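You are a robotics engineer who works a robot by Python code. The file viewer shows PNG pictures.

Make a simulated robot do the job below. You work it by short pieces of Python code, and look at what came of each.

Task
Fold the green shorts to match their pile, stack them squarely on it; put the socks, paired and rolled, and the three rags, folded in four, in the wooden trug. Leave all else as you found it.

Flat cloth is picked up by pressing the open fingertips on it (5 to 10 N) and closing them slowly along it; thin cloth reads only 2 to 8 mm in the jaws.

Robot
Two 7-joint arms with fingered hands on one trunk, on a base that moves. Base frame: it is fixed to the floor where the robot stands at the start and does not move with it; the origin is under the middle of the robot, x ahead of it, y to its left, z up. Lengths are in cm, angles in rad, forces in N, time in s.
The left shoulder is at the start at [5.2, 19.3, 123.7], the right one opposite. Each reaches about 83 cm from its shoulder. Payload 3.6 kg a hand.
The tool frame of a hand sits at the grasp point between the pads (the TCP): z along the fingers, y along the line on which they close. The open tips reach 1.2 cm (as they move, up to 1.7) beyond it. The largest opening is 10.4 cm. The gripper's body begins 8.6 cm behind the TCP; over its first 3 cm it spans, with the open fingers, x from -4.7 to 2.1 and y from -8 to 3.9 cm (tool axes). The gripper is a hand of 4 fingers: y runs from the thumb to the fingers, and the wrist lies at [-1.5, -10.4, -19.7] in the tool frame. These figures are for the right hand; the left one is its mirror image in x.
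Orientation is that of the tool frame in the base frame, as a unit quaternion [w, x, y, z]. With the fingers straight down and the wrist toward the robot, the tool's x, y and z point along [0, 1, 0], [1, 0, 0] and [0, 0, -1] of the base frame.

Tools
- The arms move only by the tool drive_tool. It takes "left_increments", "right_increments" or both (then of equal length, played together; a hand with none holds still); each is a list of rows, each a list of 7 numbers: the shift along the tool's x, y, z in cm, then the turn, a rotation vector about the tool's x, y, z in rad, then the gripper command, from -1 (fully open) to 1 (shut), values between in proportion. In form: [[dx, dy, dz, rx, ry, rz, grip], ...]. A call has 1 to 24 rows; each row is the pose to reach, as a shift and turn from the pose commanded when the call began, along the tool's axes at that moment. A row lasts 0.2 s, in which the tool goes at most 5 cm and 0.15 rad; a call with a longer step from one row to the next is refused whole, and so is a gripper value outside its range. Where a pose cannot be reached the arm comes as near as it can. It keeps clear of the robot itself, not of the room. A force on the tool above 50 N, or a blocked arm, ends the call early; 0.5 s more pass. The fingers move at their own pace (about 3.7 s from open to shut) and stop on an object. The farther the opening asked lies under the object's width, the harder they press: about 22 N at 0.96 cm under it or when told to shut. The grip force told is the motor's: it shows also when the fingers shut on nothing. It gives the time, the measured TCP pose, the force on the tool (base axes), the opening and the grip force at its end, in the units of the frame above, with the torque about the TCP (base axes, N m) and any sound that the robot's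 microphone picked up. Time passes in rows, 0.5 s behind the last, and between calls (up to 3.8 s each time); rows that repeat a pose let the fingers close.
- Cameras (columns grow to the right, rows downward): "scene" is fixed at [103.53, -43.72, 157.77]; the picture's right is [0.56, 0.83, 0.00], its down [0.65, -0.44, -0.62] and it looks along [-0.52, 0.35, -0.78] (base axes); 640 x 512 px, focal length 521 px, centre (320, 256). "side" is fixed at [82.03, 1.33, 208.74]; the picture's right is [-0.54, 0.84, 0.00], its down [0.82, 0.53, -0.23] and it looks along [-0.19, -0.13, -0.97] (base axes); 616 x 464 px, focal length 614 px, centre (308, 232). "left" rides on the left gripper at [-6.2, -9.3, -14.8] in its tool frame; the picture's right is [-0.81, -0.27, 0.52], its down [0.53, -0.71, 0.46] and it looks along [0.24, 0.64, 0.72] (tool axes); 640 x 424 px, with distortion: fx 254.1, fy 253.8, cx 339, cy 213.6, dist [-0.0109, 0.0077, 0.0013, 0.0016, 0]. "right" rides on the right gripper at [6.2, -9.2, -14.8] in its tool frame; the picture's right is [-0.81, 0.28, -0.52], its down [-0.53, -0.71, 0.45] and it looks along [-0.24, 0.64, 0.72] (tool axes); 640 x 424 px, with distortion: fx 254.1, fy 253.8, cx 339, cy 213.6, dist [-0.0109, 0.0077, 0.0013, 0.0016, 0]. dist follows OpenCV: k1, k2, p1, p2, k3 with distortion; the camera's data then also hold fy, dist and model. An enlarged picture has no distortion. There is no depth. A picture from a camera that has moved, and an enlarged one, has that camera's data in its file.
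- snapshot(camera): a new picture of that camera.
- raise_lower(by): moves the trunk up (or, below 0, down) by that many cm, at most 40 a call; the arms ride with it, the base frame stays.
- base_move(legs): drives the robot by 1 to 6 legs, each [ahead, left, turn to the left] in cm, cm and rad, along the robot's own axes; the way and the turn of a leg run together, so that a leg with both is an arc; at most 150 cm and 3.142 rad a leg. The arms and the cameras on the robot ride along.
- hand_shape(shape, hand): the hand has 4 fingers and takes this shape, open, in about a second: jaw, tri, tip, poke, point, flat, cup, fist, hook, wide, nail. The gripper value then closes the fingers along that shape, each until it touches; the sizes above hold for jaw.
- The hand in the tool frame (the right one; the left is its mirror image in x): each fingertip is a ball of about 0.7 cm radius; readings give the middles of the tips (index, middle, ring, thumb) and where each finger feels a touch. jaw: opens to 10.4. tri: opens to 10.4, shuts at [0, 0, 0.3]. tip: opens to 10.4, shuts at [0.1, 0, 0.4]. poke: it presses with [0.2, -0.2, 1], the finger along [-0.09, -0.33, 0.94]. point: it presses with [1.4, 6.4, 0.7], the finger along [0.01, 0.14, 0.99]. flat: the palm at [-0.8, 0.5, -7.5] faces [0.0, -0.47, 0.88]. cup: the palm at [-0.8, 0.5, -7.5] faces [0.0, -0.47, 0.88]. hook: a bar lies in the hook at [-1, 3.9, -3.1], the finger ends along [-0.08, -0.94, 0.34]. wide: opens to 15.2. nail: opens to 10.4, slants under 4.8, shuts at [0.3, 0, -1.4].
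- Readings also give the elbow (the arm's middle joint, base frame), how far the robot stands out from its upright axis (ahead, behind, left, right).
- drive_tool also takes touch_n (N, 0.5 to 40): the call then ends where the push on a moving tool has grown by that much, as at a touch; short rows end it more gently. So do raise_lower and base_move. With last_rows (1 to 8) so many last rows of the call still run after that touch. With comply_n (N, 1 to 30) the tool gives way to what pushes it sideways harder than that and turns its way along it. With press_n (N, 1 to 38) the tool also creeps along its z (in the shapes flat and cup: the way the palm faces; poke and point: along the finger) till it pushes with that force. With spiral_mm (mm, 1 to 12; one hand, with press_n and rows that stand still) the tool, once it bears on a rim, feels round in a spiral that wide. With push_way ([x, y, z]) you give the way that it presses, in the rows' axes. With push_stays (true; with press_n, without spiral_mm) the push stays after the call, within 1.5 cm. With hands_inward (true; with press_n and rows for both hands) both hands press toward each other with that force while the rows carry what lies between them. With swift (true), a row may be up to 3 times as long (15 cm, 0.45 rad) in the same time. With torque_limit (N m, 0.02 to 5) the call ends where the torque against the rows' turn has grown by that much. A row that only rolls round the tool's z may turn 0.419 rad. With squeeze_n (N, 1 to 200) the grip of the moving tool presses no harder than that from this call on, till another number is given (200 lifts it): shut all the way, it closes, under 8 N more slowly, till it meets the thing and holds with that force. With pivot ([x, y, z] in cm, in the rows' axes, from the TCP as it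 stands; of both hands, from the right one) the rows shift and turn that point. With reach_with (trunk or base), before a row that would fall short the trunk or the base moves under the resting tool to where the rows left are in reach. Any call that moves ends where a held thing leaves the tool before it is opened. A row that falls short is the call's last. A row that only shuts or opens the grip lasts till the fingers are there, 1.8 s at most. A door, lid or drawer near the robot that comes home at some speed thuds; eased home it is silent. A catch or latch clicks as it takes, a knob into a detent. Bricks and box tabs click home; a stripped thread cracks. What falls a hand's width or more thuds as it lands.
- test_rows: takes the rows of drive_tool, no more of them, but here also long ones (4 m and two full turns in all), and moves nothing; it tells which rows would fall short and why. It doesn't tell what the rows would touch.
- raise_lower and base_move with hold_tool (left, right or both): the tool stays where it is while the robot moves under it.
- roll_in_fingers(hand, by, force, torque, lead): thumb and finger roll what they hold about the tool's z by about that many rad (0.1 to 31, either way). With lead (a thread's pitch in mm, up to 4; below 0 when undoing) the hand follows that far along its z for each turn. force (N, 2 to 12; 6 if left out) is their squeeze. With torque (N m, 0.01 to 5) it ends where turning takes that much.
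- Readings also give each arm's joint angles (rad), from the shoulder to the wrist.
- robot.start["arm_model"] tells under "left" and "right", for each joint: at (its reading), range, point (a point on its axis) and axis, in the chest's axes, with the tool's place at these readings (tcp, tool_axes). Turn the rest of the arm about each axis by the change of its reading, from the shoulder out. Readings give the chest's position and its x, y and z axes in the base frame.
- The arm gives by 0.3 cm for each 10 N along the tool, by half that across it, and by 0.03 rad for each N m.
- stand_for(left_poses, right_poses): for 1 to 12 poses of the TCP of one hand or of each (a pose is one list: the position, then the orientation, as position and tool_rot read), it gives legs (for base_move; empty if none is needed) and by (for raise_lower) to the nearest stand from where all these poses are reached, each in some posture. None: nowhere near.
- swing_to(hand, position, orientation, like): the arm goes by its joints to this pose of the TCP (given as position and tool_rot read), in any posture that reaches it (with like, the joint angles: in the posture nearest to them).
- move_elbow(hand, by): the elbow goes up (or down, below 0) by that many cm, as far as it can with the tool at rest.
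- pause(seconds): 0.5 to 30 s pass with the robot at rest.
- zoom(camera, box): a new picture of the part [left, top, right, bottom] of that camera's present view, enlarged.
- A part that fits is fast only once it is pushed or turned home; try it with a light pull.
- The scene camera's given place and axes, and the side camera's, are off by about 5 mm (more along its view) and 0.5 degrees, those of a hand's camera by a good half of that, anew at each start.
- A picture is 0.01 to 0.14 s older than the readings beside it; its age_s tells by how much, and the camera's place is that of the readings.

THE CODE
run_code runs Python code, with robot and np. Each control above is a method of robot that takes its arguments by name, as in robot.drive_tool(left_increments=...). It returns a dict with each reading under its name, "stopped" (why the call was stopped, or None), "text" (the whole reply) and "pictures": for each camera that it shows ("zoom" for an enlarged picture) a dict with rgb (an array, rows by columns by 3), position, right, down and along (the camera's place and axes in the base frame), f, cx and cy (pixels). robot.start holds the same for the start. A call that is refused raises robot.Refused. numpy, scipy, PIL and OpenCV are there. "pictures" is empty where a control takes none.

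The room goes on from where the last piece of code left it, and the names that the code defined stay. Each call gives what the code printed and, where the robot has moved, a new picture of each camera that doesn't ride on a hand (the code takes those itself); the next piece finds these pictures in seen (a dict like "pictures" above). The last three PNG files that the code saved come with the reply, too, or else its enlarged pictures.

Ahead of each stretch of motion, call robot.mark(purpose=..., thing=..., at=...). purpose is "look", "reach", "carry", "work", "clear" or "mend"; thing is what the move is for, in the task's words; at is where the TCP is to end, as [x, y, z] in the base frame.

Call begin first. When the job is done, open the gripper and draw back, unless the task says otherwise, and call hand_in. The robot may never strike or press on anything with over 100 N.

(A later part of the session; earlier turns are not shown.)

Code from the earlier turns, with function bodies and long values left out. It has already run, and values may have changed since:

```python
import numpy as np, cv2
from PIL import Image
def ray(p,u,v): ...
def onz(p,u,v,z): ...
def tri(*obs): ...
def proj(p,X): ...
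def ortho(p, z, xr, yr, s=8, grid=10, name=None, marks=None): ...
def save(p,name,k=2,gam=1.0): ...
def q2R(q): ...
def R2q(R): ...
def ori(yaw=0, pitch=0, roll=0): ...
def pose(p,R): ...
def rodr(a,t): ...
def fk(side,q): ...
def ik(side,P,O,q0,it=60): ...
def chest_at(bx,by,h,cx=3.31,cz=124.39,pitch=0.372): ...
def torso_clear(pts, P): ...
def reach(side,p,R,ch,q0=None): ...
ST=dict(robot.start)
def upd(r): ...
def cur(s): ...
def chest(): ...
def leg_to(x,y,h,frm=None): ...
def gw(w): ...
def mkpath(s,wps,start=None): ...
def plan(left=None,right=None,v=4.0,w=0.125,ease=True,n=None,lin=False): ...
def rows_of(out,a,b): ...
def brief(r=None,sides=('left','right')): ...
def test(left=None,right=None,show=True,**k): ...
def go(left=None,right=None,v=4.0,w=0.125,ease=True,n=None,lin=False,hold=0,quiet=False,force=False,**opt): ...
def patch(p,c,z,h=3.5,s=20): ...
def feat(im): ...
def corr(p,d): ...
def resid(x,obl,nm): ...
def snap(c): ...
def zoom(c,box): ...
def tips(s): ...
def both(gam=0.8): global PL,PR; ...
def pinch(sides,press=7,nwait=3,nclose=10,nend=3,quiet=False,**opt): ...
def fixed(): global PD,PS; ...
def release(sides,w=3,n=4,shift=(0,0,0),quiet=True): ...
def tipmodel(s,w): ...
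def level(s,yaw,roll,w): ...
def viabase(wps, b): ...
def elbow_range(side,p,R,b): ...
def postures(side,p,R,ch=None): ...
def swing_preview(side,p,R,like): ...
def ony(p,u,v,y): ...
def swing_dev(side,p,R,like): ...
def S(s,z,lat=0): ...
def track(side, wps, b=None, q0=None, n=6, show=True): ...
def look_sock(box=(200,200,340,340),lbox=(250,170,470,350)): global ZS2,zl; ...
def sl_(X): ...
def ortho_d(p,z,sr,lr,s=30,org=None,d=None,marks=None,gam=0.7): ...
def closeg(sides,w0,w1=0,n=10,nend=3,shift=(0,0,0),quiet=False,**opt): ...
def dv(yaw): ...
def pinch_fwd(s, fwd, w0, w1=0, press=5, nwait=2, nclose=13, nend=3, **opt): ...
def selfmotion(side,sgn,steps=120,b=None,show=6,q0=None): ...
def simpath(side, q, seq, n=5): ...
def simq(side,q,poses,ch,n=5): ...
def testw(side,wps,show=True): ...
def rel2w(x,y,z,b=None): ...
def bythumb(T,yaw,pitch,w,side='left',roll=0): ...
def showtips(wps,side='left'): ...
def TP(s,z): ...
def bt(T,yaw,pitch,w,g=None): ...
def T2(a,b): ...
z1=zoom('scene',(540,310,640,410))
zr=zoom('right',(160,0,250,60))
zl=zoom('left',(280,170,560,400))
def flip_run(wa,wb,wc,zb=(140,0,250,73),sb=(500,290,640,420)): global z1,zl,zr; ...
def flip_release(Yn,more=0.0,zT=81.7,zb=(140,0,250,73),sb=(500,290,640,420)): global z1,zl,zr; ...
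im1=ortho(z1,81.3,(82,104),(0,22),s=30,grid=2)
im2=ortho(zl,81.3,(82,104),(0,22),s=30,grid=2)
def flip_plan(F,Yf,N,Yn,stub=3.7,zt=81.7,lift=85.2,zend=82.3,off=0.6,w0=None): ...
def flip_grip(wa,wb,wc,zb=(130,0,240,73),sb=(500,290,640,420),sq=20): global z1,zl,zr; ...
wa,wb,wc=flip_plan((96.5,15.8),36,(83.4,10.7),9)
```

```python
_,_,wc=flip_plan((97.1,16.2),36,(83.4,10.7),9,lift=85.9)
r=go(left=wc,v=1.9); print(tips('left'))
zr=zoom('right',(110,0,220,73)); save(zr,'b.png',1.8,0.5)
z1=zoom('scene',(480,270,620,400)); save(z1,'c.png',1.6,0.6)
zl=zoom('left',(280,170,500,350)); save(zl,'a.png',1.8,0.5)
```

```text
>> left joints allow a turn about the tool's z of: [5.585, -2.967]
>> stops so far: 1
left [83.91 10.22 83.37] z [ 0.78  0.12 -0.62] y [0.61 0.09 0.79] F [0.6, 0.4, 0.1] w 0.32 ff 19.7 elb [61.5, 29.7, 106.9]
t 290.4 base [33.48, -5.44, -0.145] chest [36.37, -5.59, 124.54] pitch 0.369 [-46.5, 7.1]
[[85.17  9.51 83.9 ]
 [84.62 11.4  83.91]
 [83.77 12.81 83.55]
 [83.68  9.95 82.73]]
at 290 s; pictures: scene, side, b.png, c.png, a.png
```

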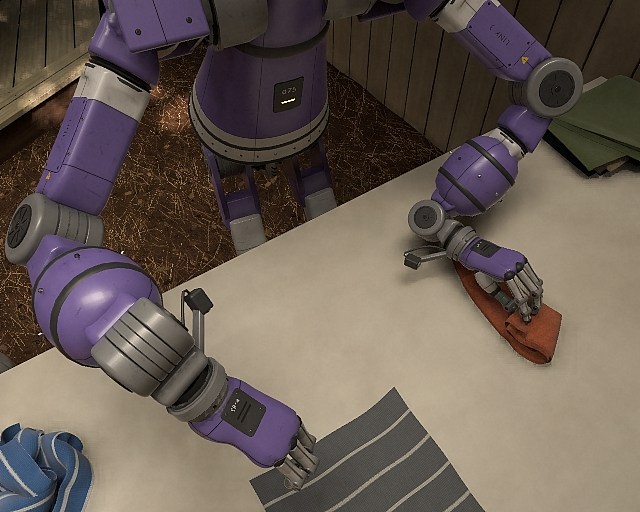

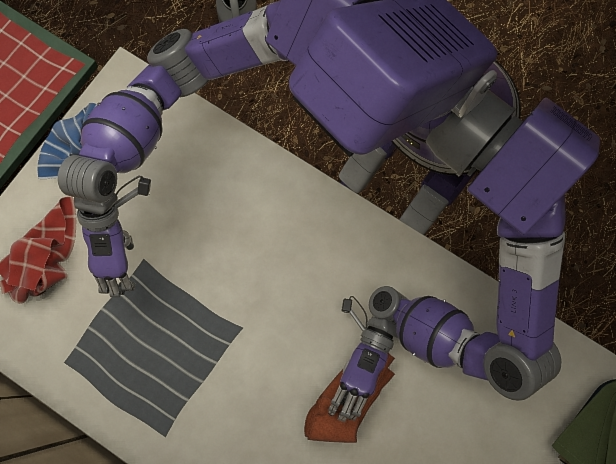

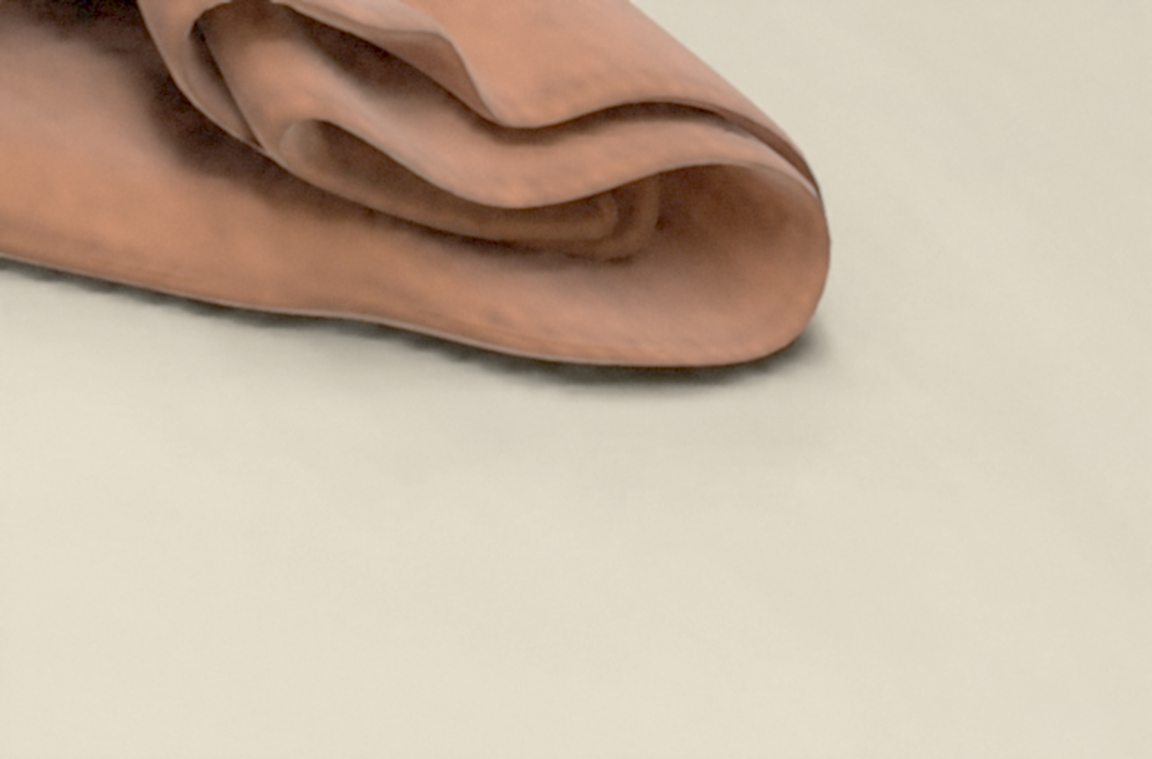

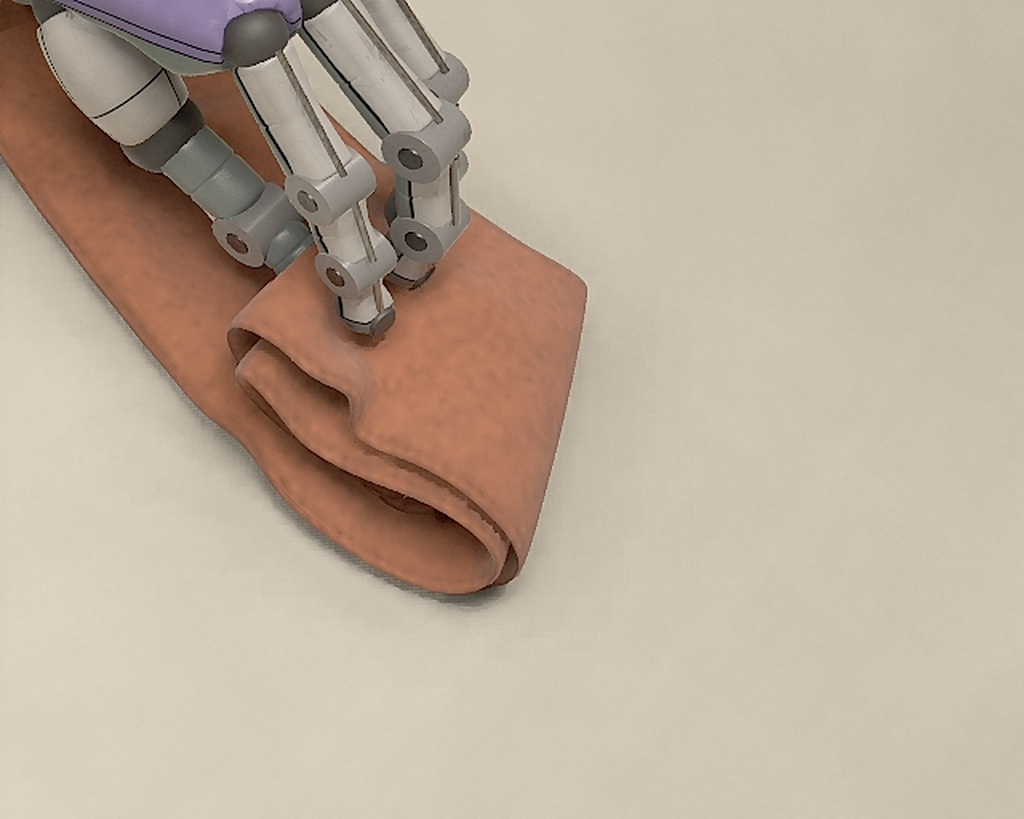

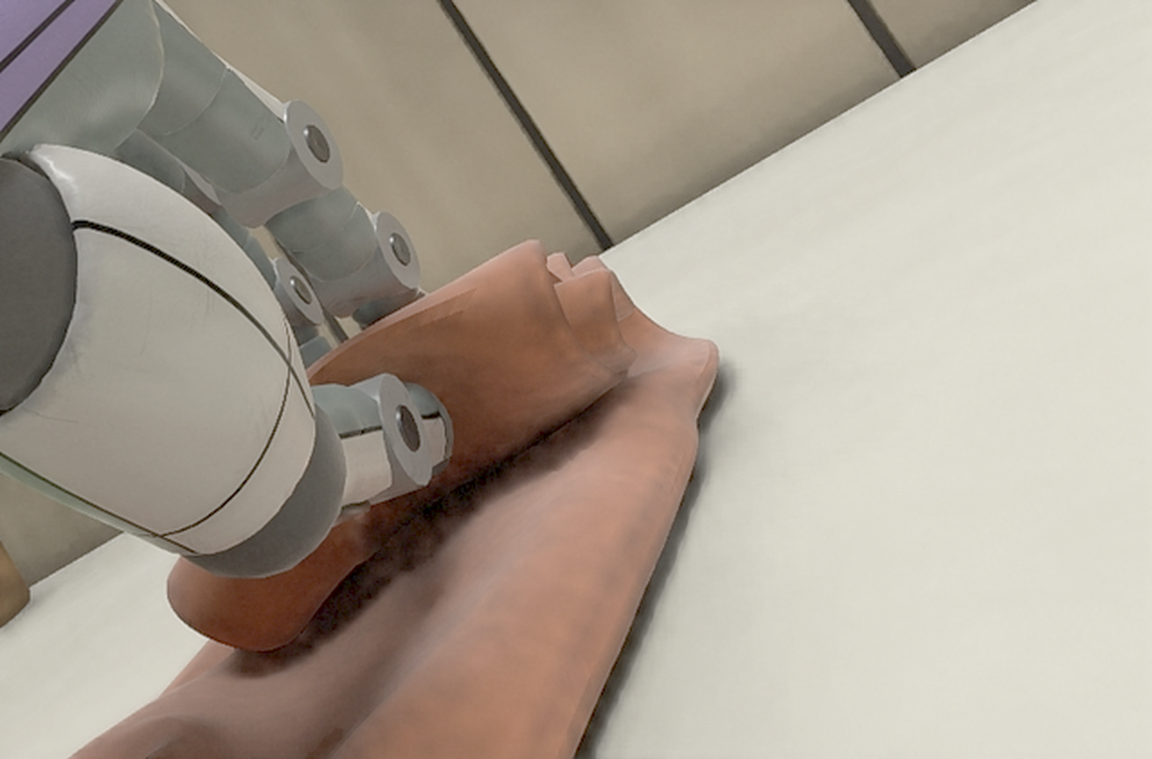

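```python
flip_release(9,more=-0.4,zT=81.9,zb=(100,0,210,73),sb=(470,255,610,385))
```

```text
every row is in reach
>> left joints allow a turn about the tool's z of: [1.396, -1.396]
>> stops so far: 1
left [85.03 10.18 87.86] z [ 0.34  0.05 -0.94] y [0.93 0.15 0.34] F [0.5, 0.7, 0.8] w 3.91 ff 0.1 elb [62.0, 34.6, 115.0]
t 293.5 base [33.48, -5.44, -0.145] chest [36.33, -5.58, 124.63] pitch 0.367 [-46.5, 7.1]
[[87.79 10.02 88.42]
 [87.49 11.66 88.42]
 [87.11 13.41 88.72]
 [82.68  9.82 86.58]]
at 294 s; pictures: scene, side, a.png, b.png, c.png
```

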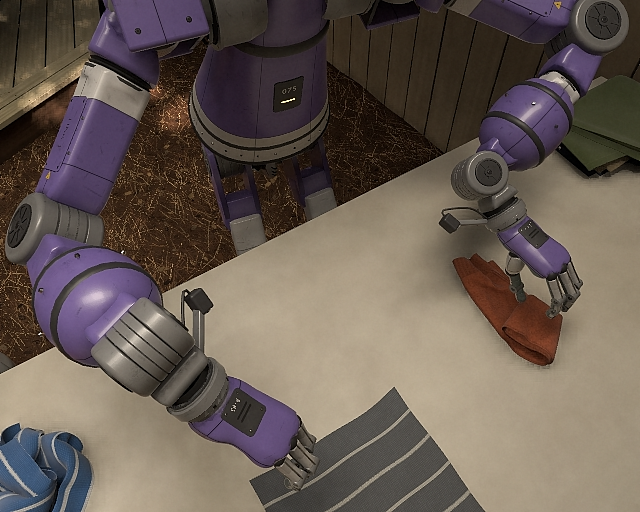

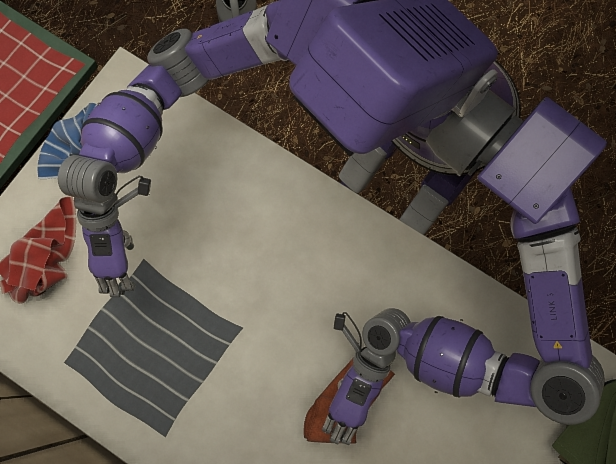

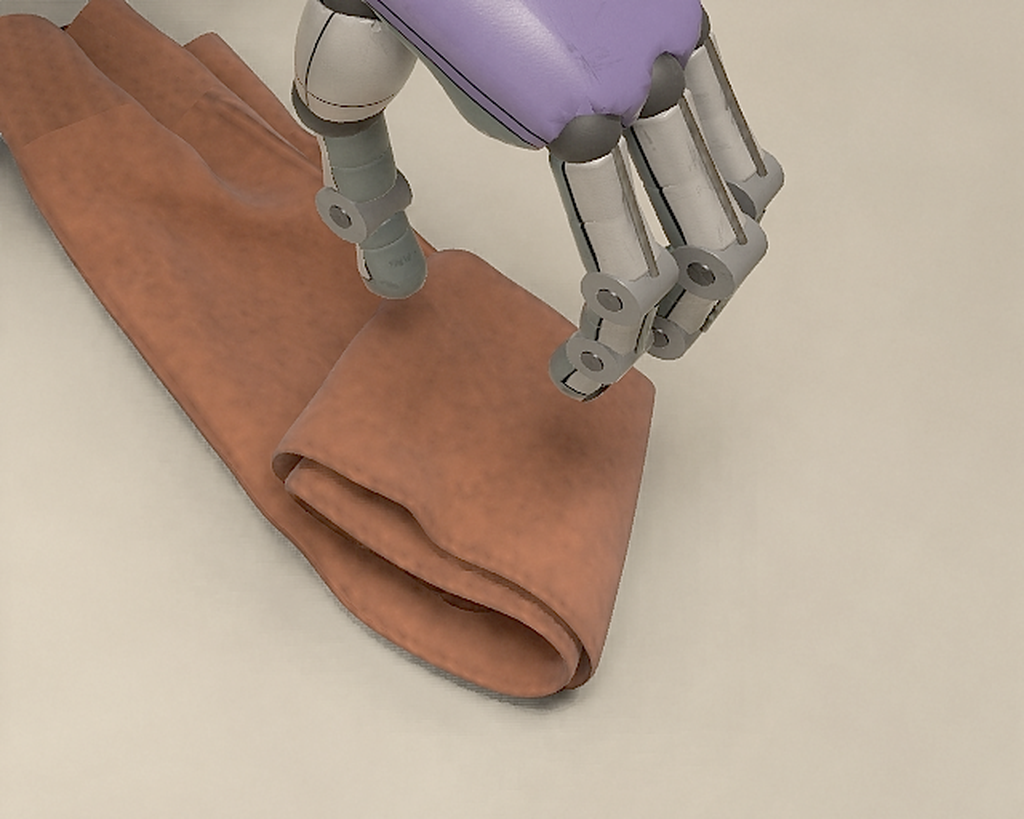

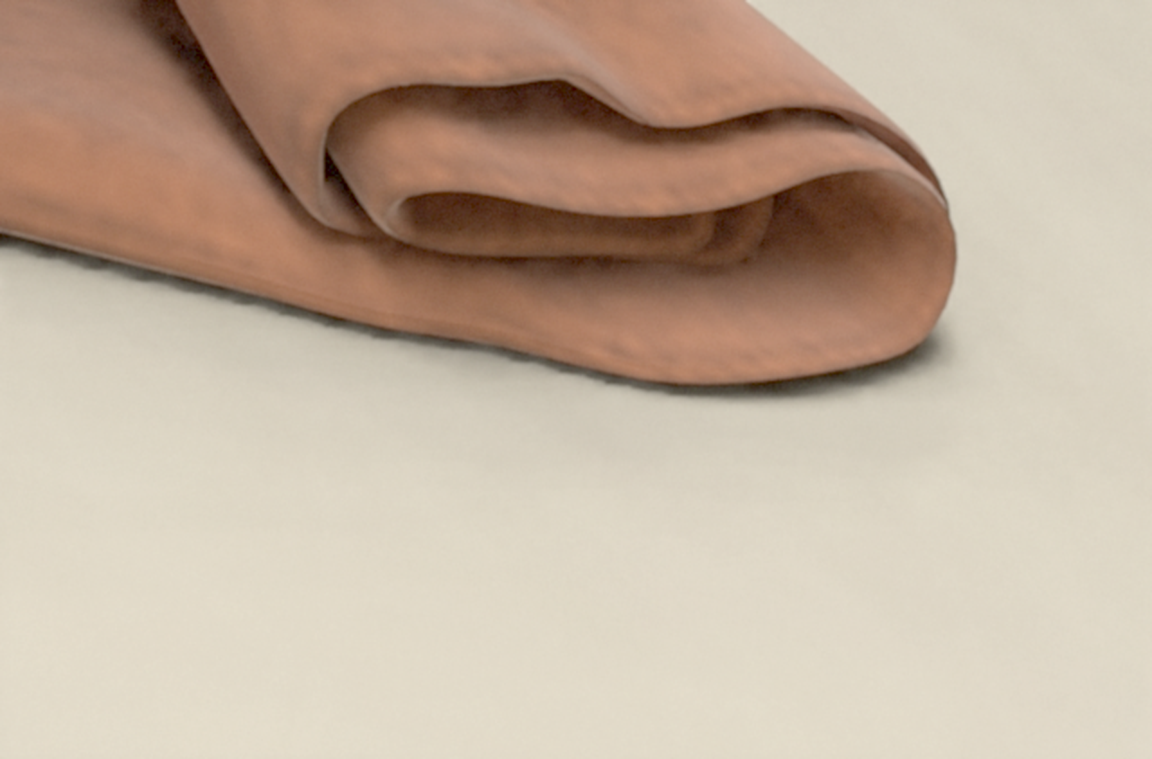

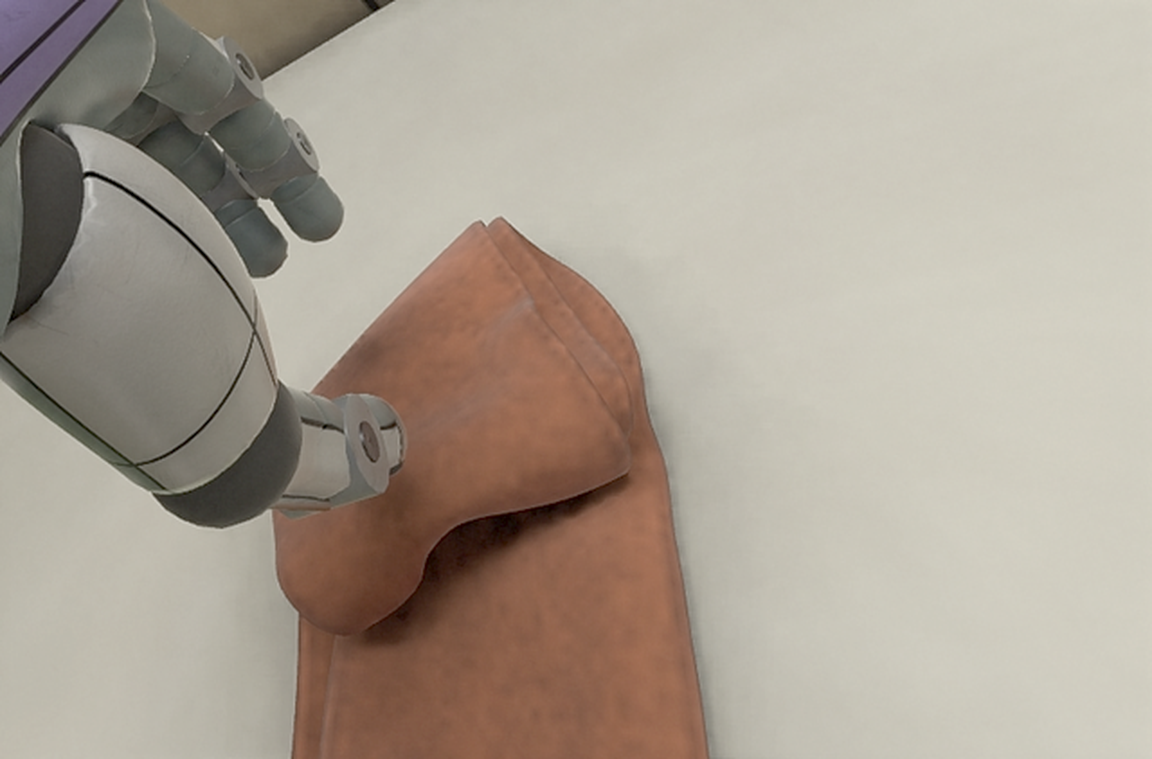

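```python
print('far-right',tri((z1,590/1.6,640/1.6),(zl,480/1.8,222/1.8)),'near-right',tri((z1,274/1.6,468/1.6),(zl,630/1.8,470/1.8)),'top',tri((z1,410/1.6,512/1.6),(zl,528/1.8,300/1.8)))
z2=zoom('scene',(440,240,580,380))
im1=ortho(z2,81.3,(64,98),(0,22),s=24,grid=2); im2=ortho(snap('left'),81.3,(64,98),(0,22),s=24,grid=2); Image.fromarray(np.hstack([im1,im2])).save('c.png'); save(z2,'a.png',1.6,0.6)
```

```text
far-right (array([91.99,  8.44, 82.5 ]), [0.16, 0.16]) near-right (array([83.65,  6.46, 81.2 ]), [0.09, 0.09]) top (array([87.15,  6.98, 83.54]), [0.03, 0.03])
at 294 s; pictures: c.png, a.png
```

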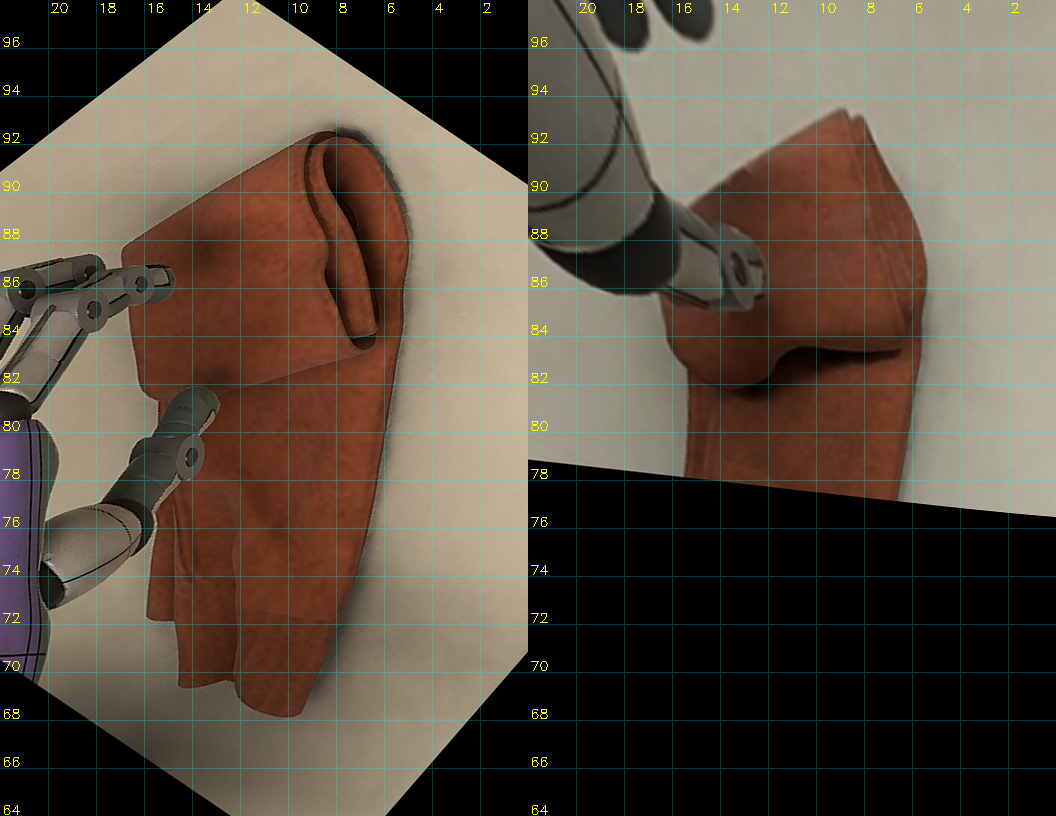

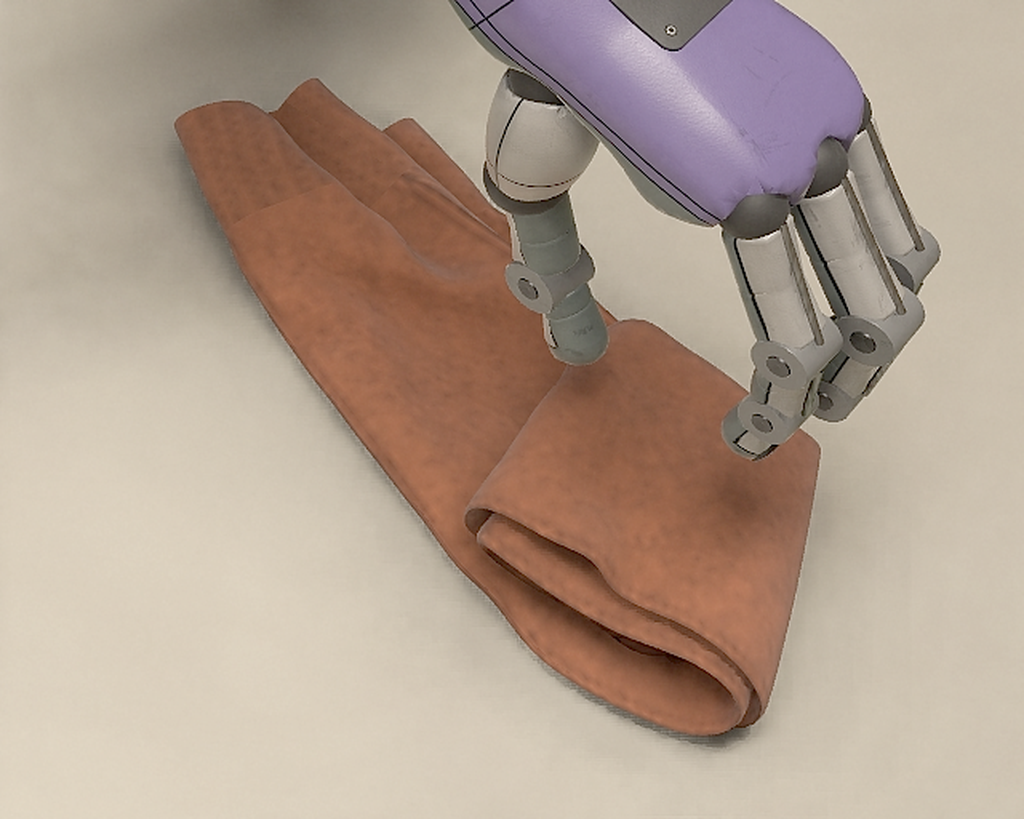

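```python
wa,wb,wc=flip_plan((90.2,12.2),25,(71.8,11.5),-6,stub=4.2,zt=82.0,lift=86.6,zend=82.6)
showtips(wa+wb+wc); track('left',wa+wb+wc)
flip_grip(wa,wb,wc,zb=(100,0,210,73),sb=(470,255,610,385))
```

```text
tcp [89.  10.8 85.8] mid [91.5 13.  85.4] thumb [86.1  9.6 85.6]
tcp [89.4 11.1 81.7] mid [91.5 13.4 80.8] thumb [86.6  9.9 82. ]
tcp [88.4 10.7 81.7] mid [89.6 12.5 80.8] thumb [86.6  9.9 82. ]
tcp [87.9 10.5 81.8] mid [87.9 11.7 81.2] thumb [87.2 10.1 81.8]
tcp [86.3 10.4 86.3] mid [86.6 11.8 86. ] thumb [85.6 10.2 85.9]
tcp [81.9 10.5 87.5] mid [82.4 11.8 87.6] thumb [81.4 10.4 86.9]
tcp [76.8 10.6 84.6] mid [77.5 11.8 84.9] thumb [76.5 10.6 83.9]
tcp [72.3 10.8 83.8] mid [73.2 11.9 84.1] thumb [72.1 10.9 83. ]
[89. 11. 86.] err 0.0 [ 1.6   0.85 -1.72  1.78  0.57 -1.28  1.74] elb [ 65.  32. 116.] marg 0.73
[89. 11. 82.] err 0.0 [ 1.56  0.79 -1.7   1.57  0.77 -1.16  1.63] elb [ 66.  30. 115.] marg 0.85
[88. 11. 82.] err 0.0 [ 1.56  0.79 -1.68  1.54  0.89 -1.16  1.56] elb [ 66.  30. 115.] marg 0.85
[88. 10. 82.] err 0.0 [ 1.57  0.78 -1.66  1.5   1.   -1.15  1.47] elb [ 66.  30. 115.] marg 0.85
[86. 10. 86.] err 0.0 [ 1.57  0.88 -1.76  1.94  0.41 -1.4   1.88] elb [ 64.  32. 116.] marg 0.57
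[82. 10. 88.] err 0.0 [ 1.43  0.89 -1.98  2.14 -0.33 -1.69  2.08] elb [ 62.  33. 112.] marg 0.32
[77. 11. 85.] err 0.0 [ 1.26  0.84 -2.19  2.01 -0.85 -1.82  2.23] elb [ 60.  32. 108.] marg 0.19
[72. 11. 84.] err 0.0 [ 1.21  0.88 -2.32  1.99 -1.09 -1.82  2.29] elb [ 59.  34. 108.] marg 0.19
every row is in reach
F [-0.3, 0.7, 4.1]
F [0.0, 0.2, 3.6] 0.36 20.4 [[88.27 10.07 81.32]
 [87.45 11.61 81.33]
 [86.69 13.08 81.77]
 [85.89  9.65 82.26]]
at 299 s; pictures: scene, side, b.png, c.png, a.png
```

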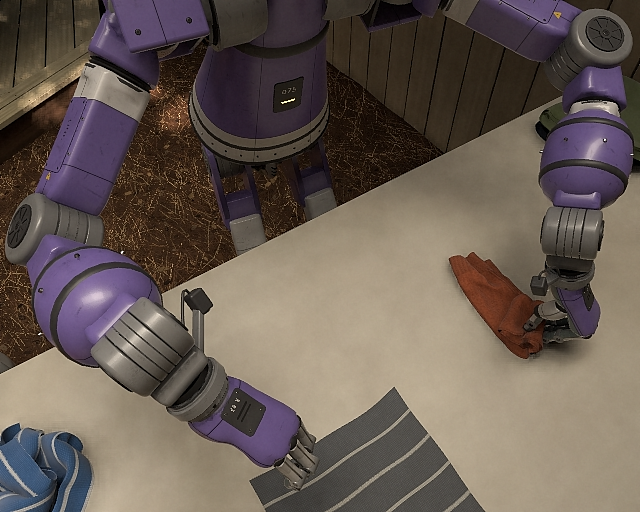

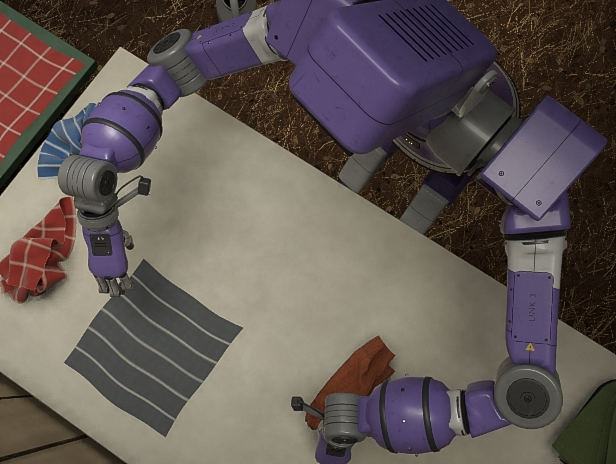

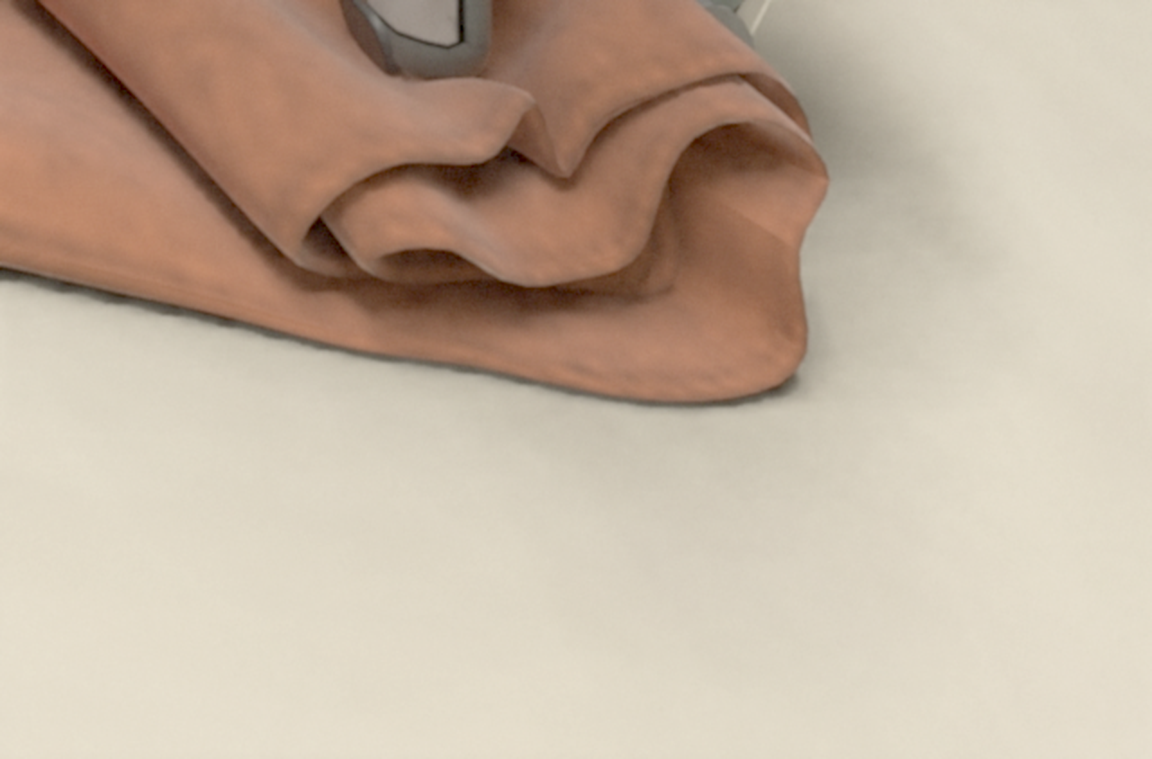

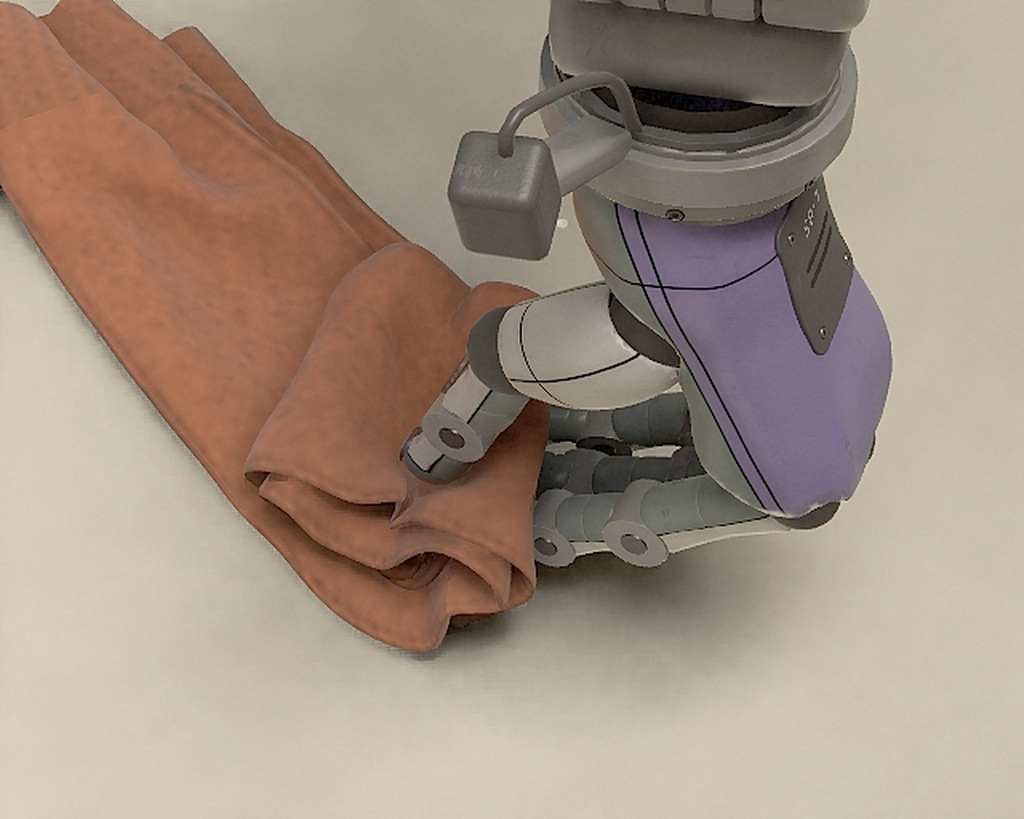

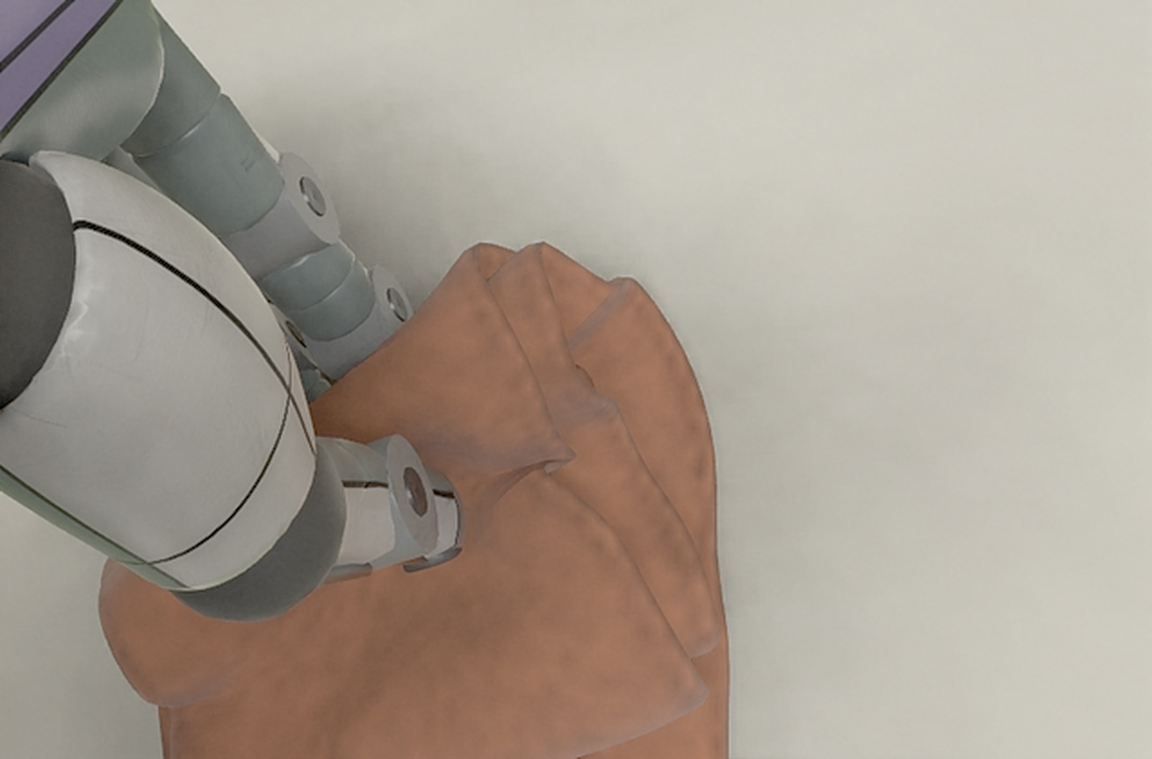

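```python
_,_,wc=flip_plan((89.6,11.9),25,(71.4,11.5),-6,stub=4.2,zt=82.0,lift=86.6,zend=82.7)
r=go(left=wc,v=2.0); print(tips('left'),ST['left_joint angles'])
zr=zoom('right',(40,0,150,73)); save(zr,'b.png',1.8,0.5)
z1=zoom('scene',(420,220,560,360)); save(z1,'c.png',1.6,0.6)
zl=zoom('left',(280,170,500,350)); save(zl,'a.png',1.8,0.5)
```

```text
>> left joints allow a turn about the tool's z of: [1.92, -2.967]
>> stops so far: 1
left [71.89 10.76 83.87] z [ 0.78 -0.08 -0.62] y [ 0.62 -0.06  0.78] F [0.5, 0.4, 0.4] w 0.0 ff 19.7 elb [54.9, 35.7, 107.0]
t 302.4 base [33.48, -5.44, -0.145] chest [36.36, -5.59, 124.58] pitch 0.368 [-46.5, 7.1]
[[72.46 10.08 83.85]
 [72.72 12.16 83.77]
 [72.2  13.53 83.87]
 [71.3  10.9  82.4 ]] [1.0, 0.967, -2.053, 2.011, -1.19, -1.682, 2.206]
at 303 s; pictures: scene, side, b.png, c.png, a.png
```

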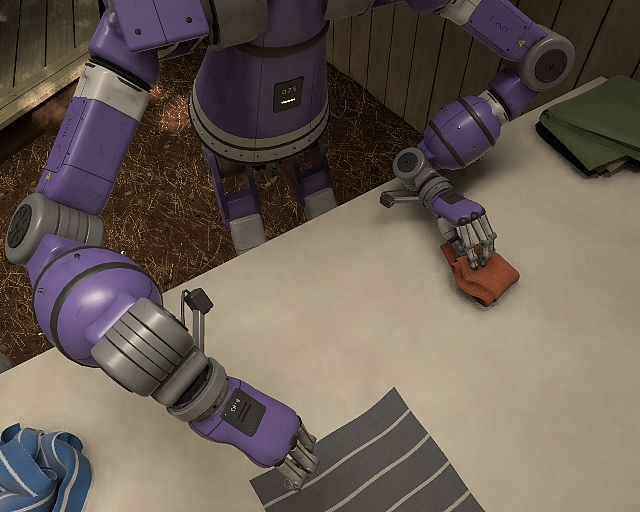

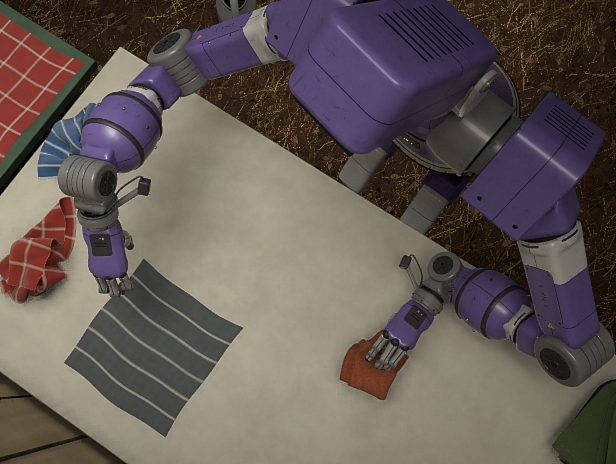

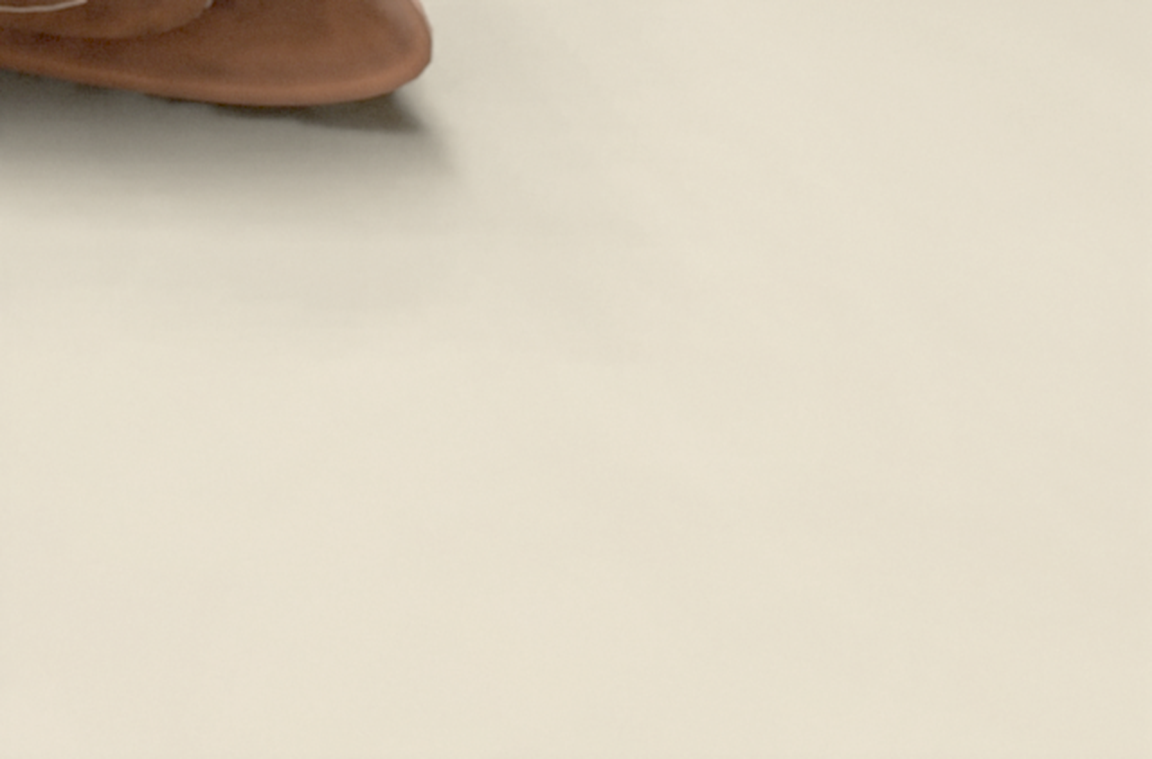

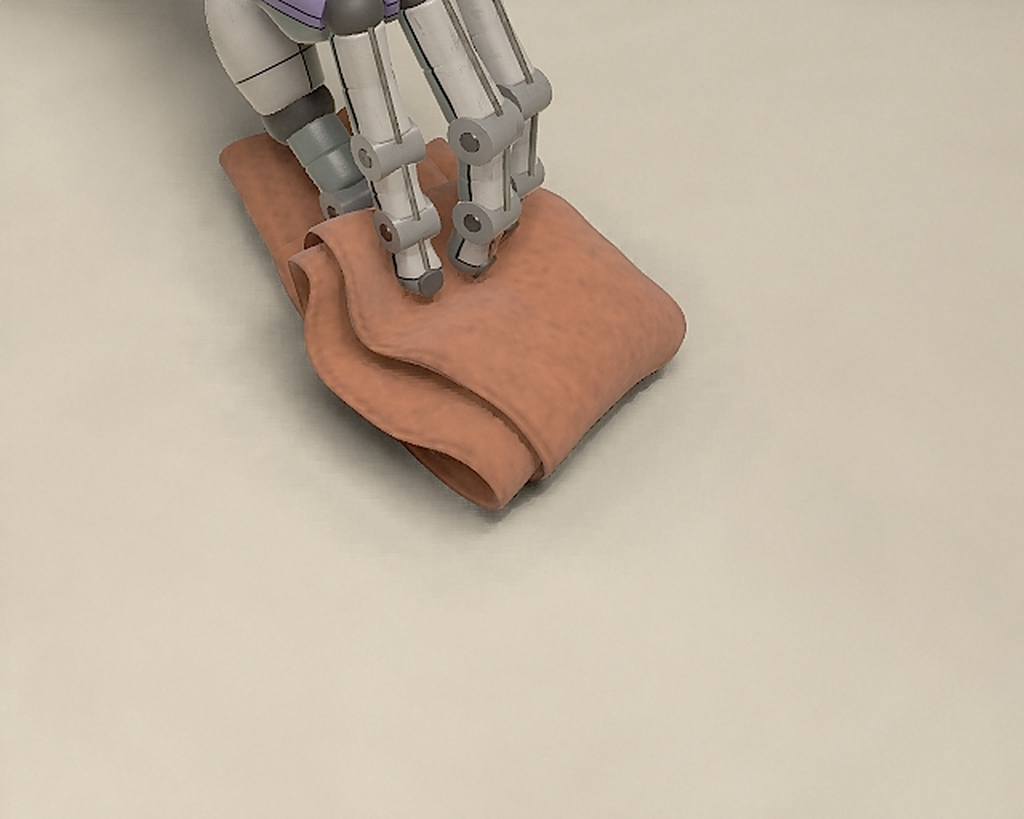

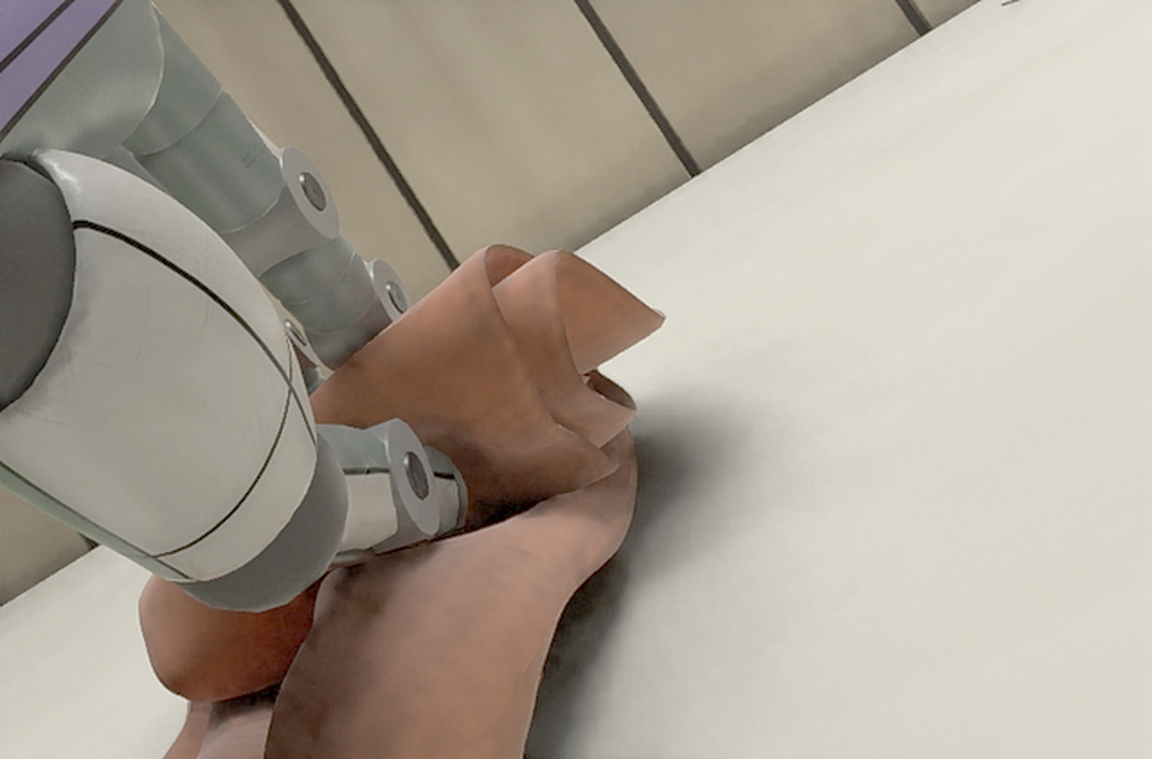

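```python
T1=tips('left')[3].copy(); d=dv(-6)
w=[bt(T1+1.2*d+[0,0,0.7],-6,52,0.6,1),bt(T1+2.9*d+[0,0,0.5],-6,52,0.6,1)]
robot.mark(purpose='work',thing='socks',at=w[-1][0].tolist())
r=go(left=w,v=1.2,quiet=True)
z0=zoom('scene',(420,220,560,360)); 
flip_release(-6,more=0,zT=82.7,zb=(40,0,150,73),sb=(420,220,560,360))
save(z0,'b.png',1.6,0.6)
```

```text
every row is in reach
>> left joints allow a turn about the tool's z of: [1.222, -1.222]
>> stops so far: 1
left [75.   10.58 88.66] z [ 0.34 -0.04 -0.94] y [ 0.93 -0.09  0.35] F [0.4, 0.2, 0.5] w 3.83 ff 0.0 elb [55.5, 39.8, 115.9]
t 307.5 base [33.48, -5.44, -0.145] chest [36.35, -5.58, 124.57] pitch 0.368 [-46.5, 7.1]
[[77.53  9.73 89.23]
 [77.68 11.46 89.17]
 [77.85 13.1  89.61]
 [72.56 10.86 87.45]]
at 308 s; pictures: scene, side, a.png, c.png, b.png
```

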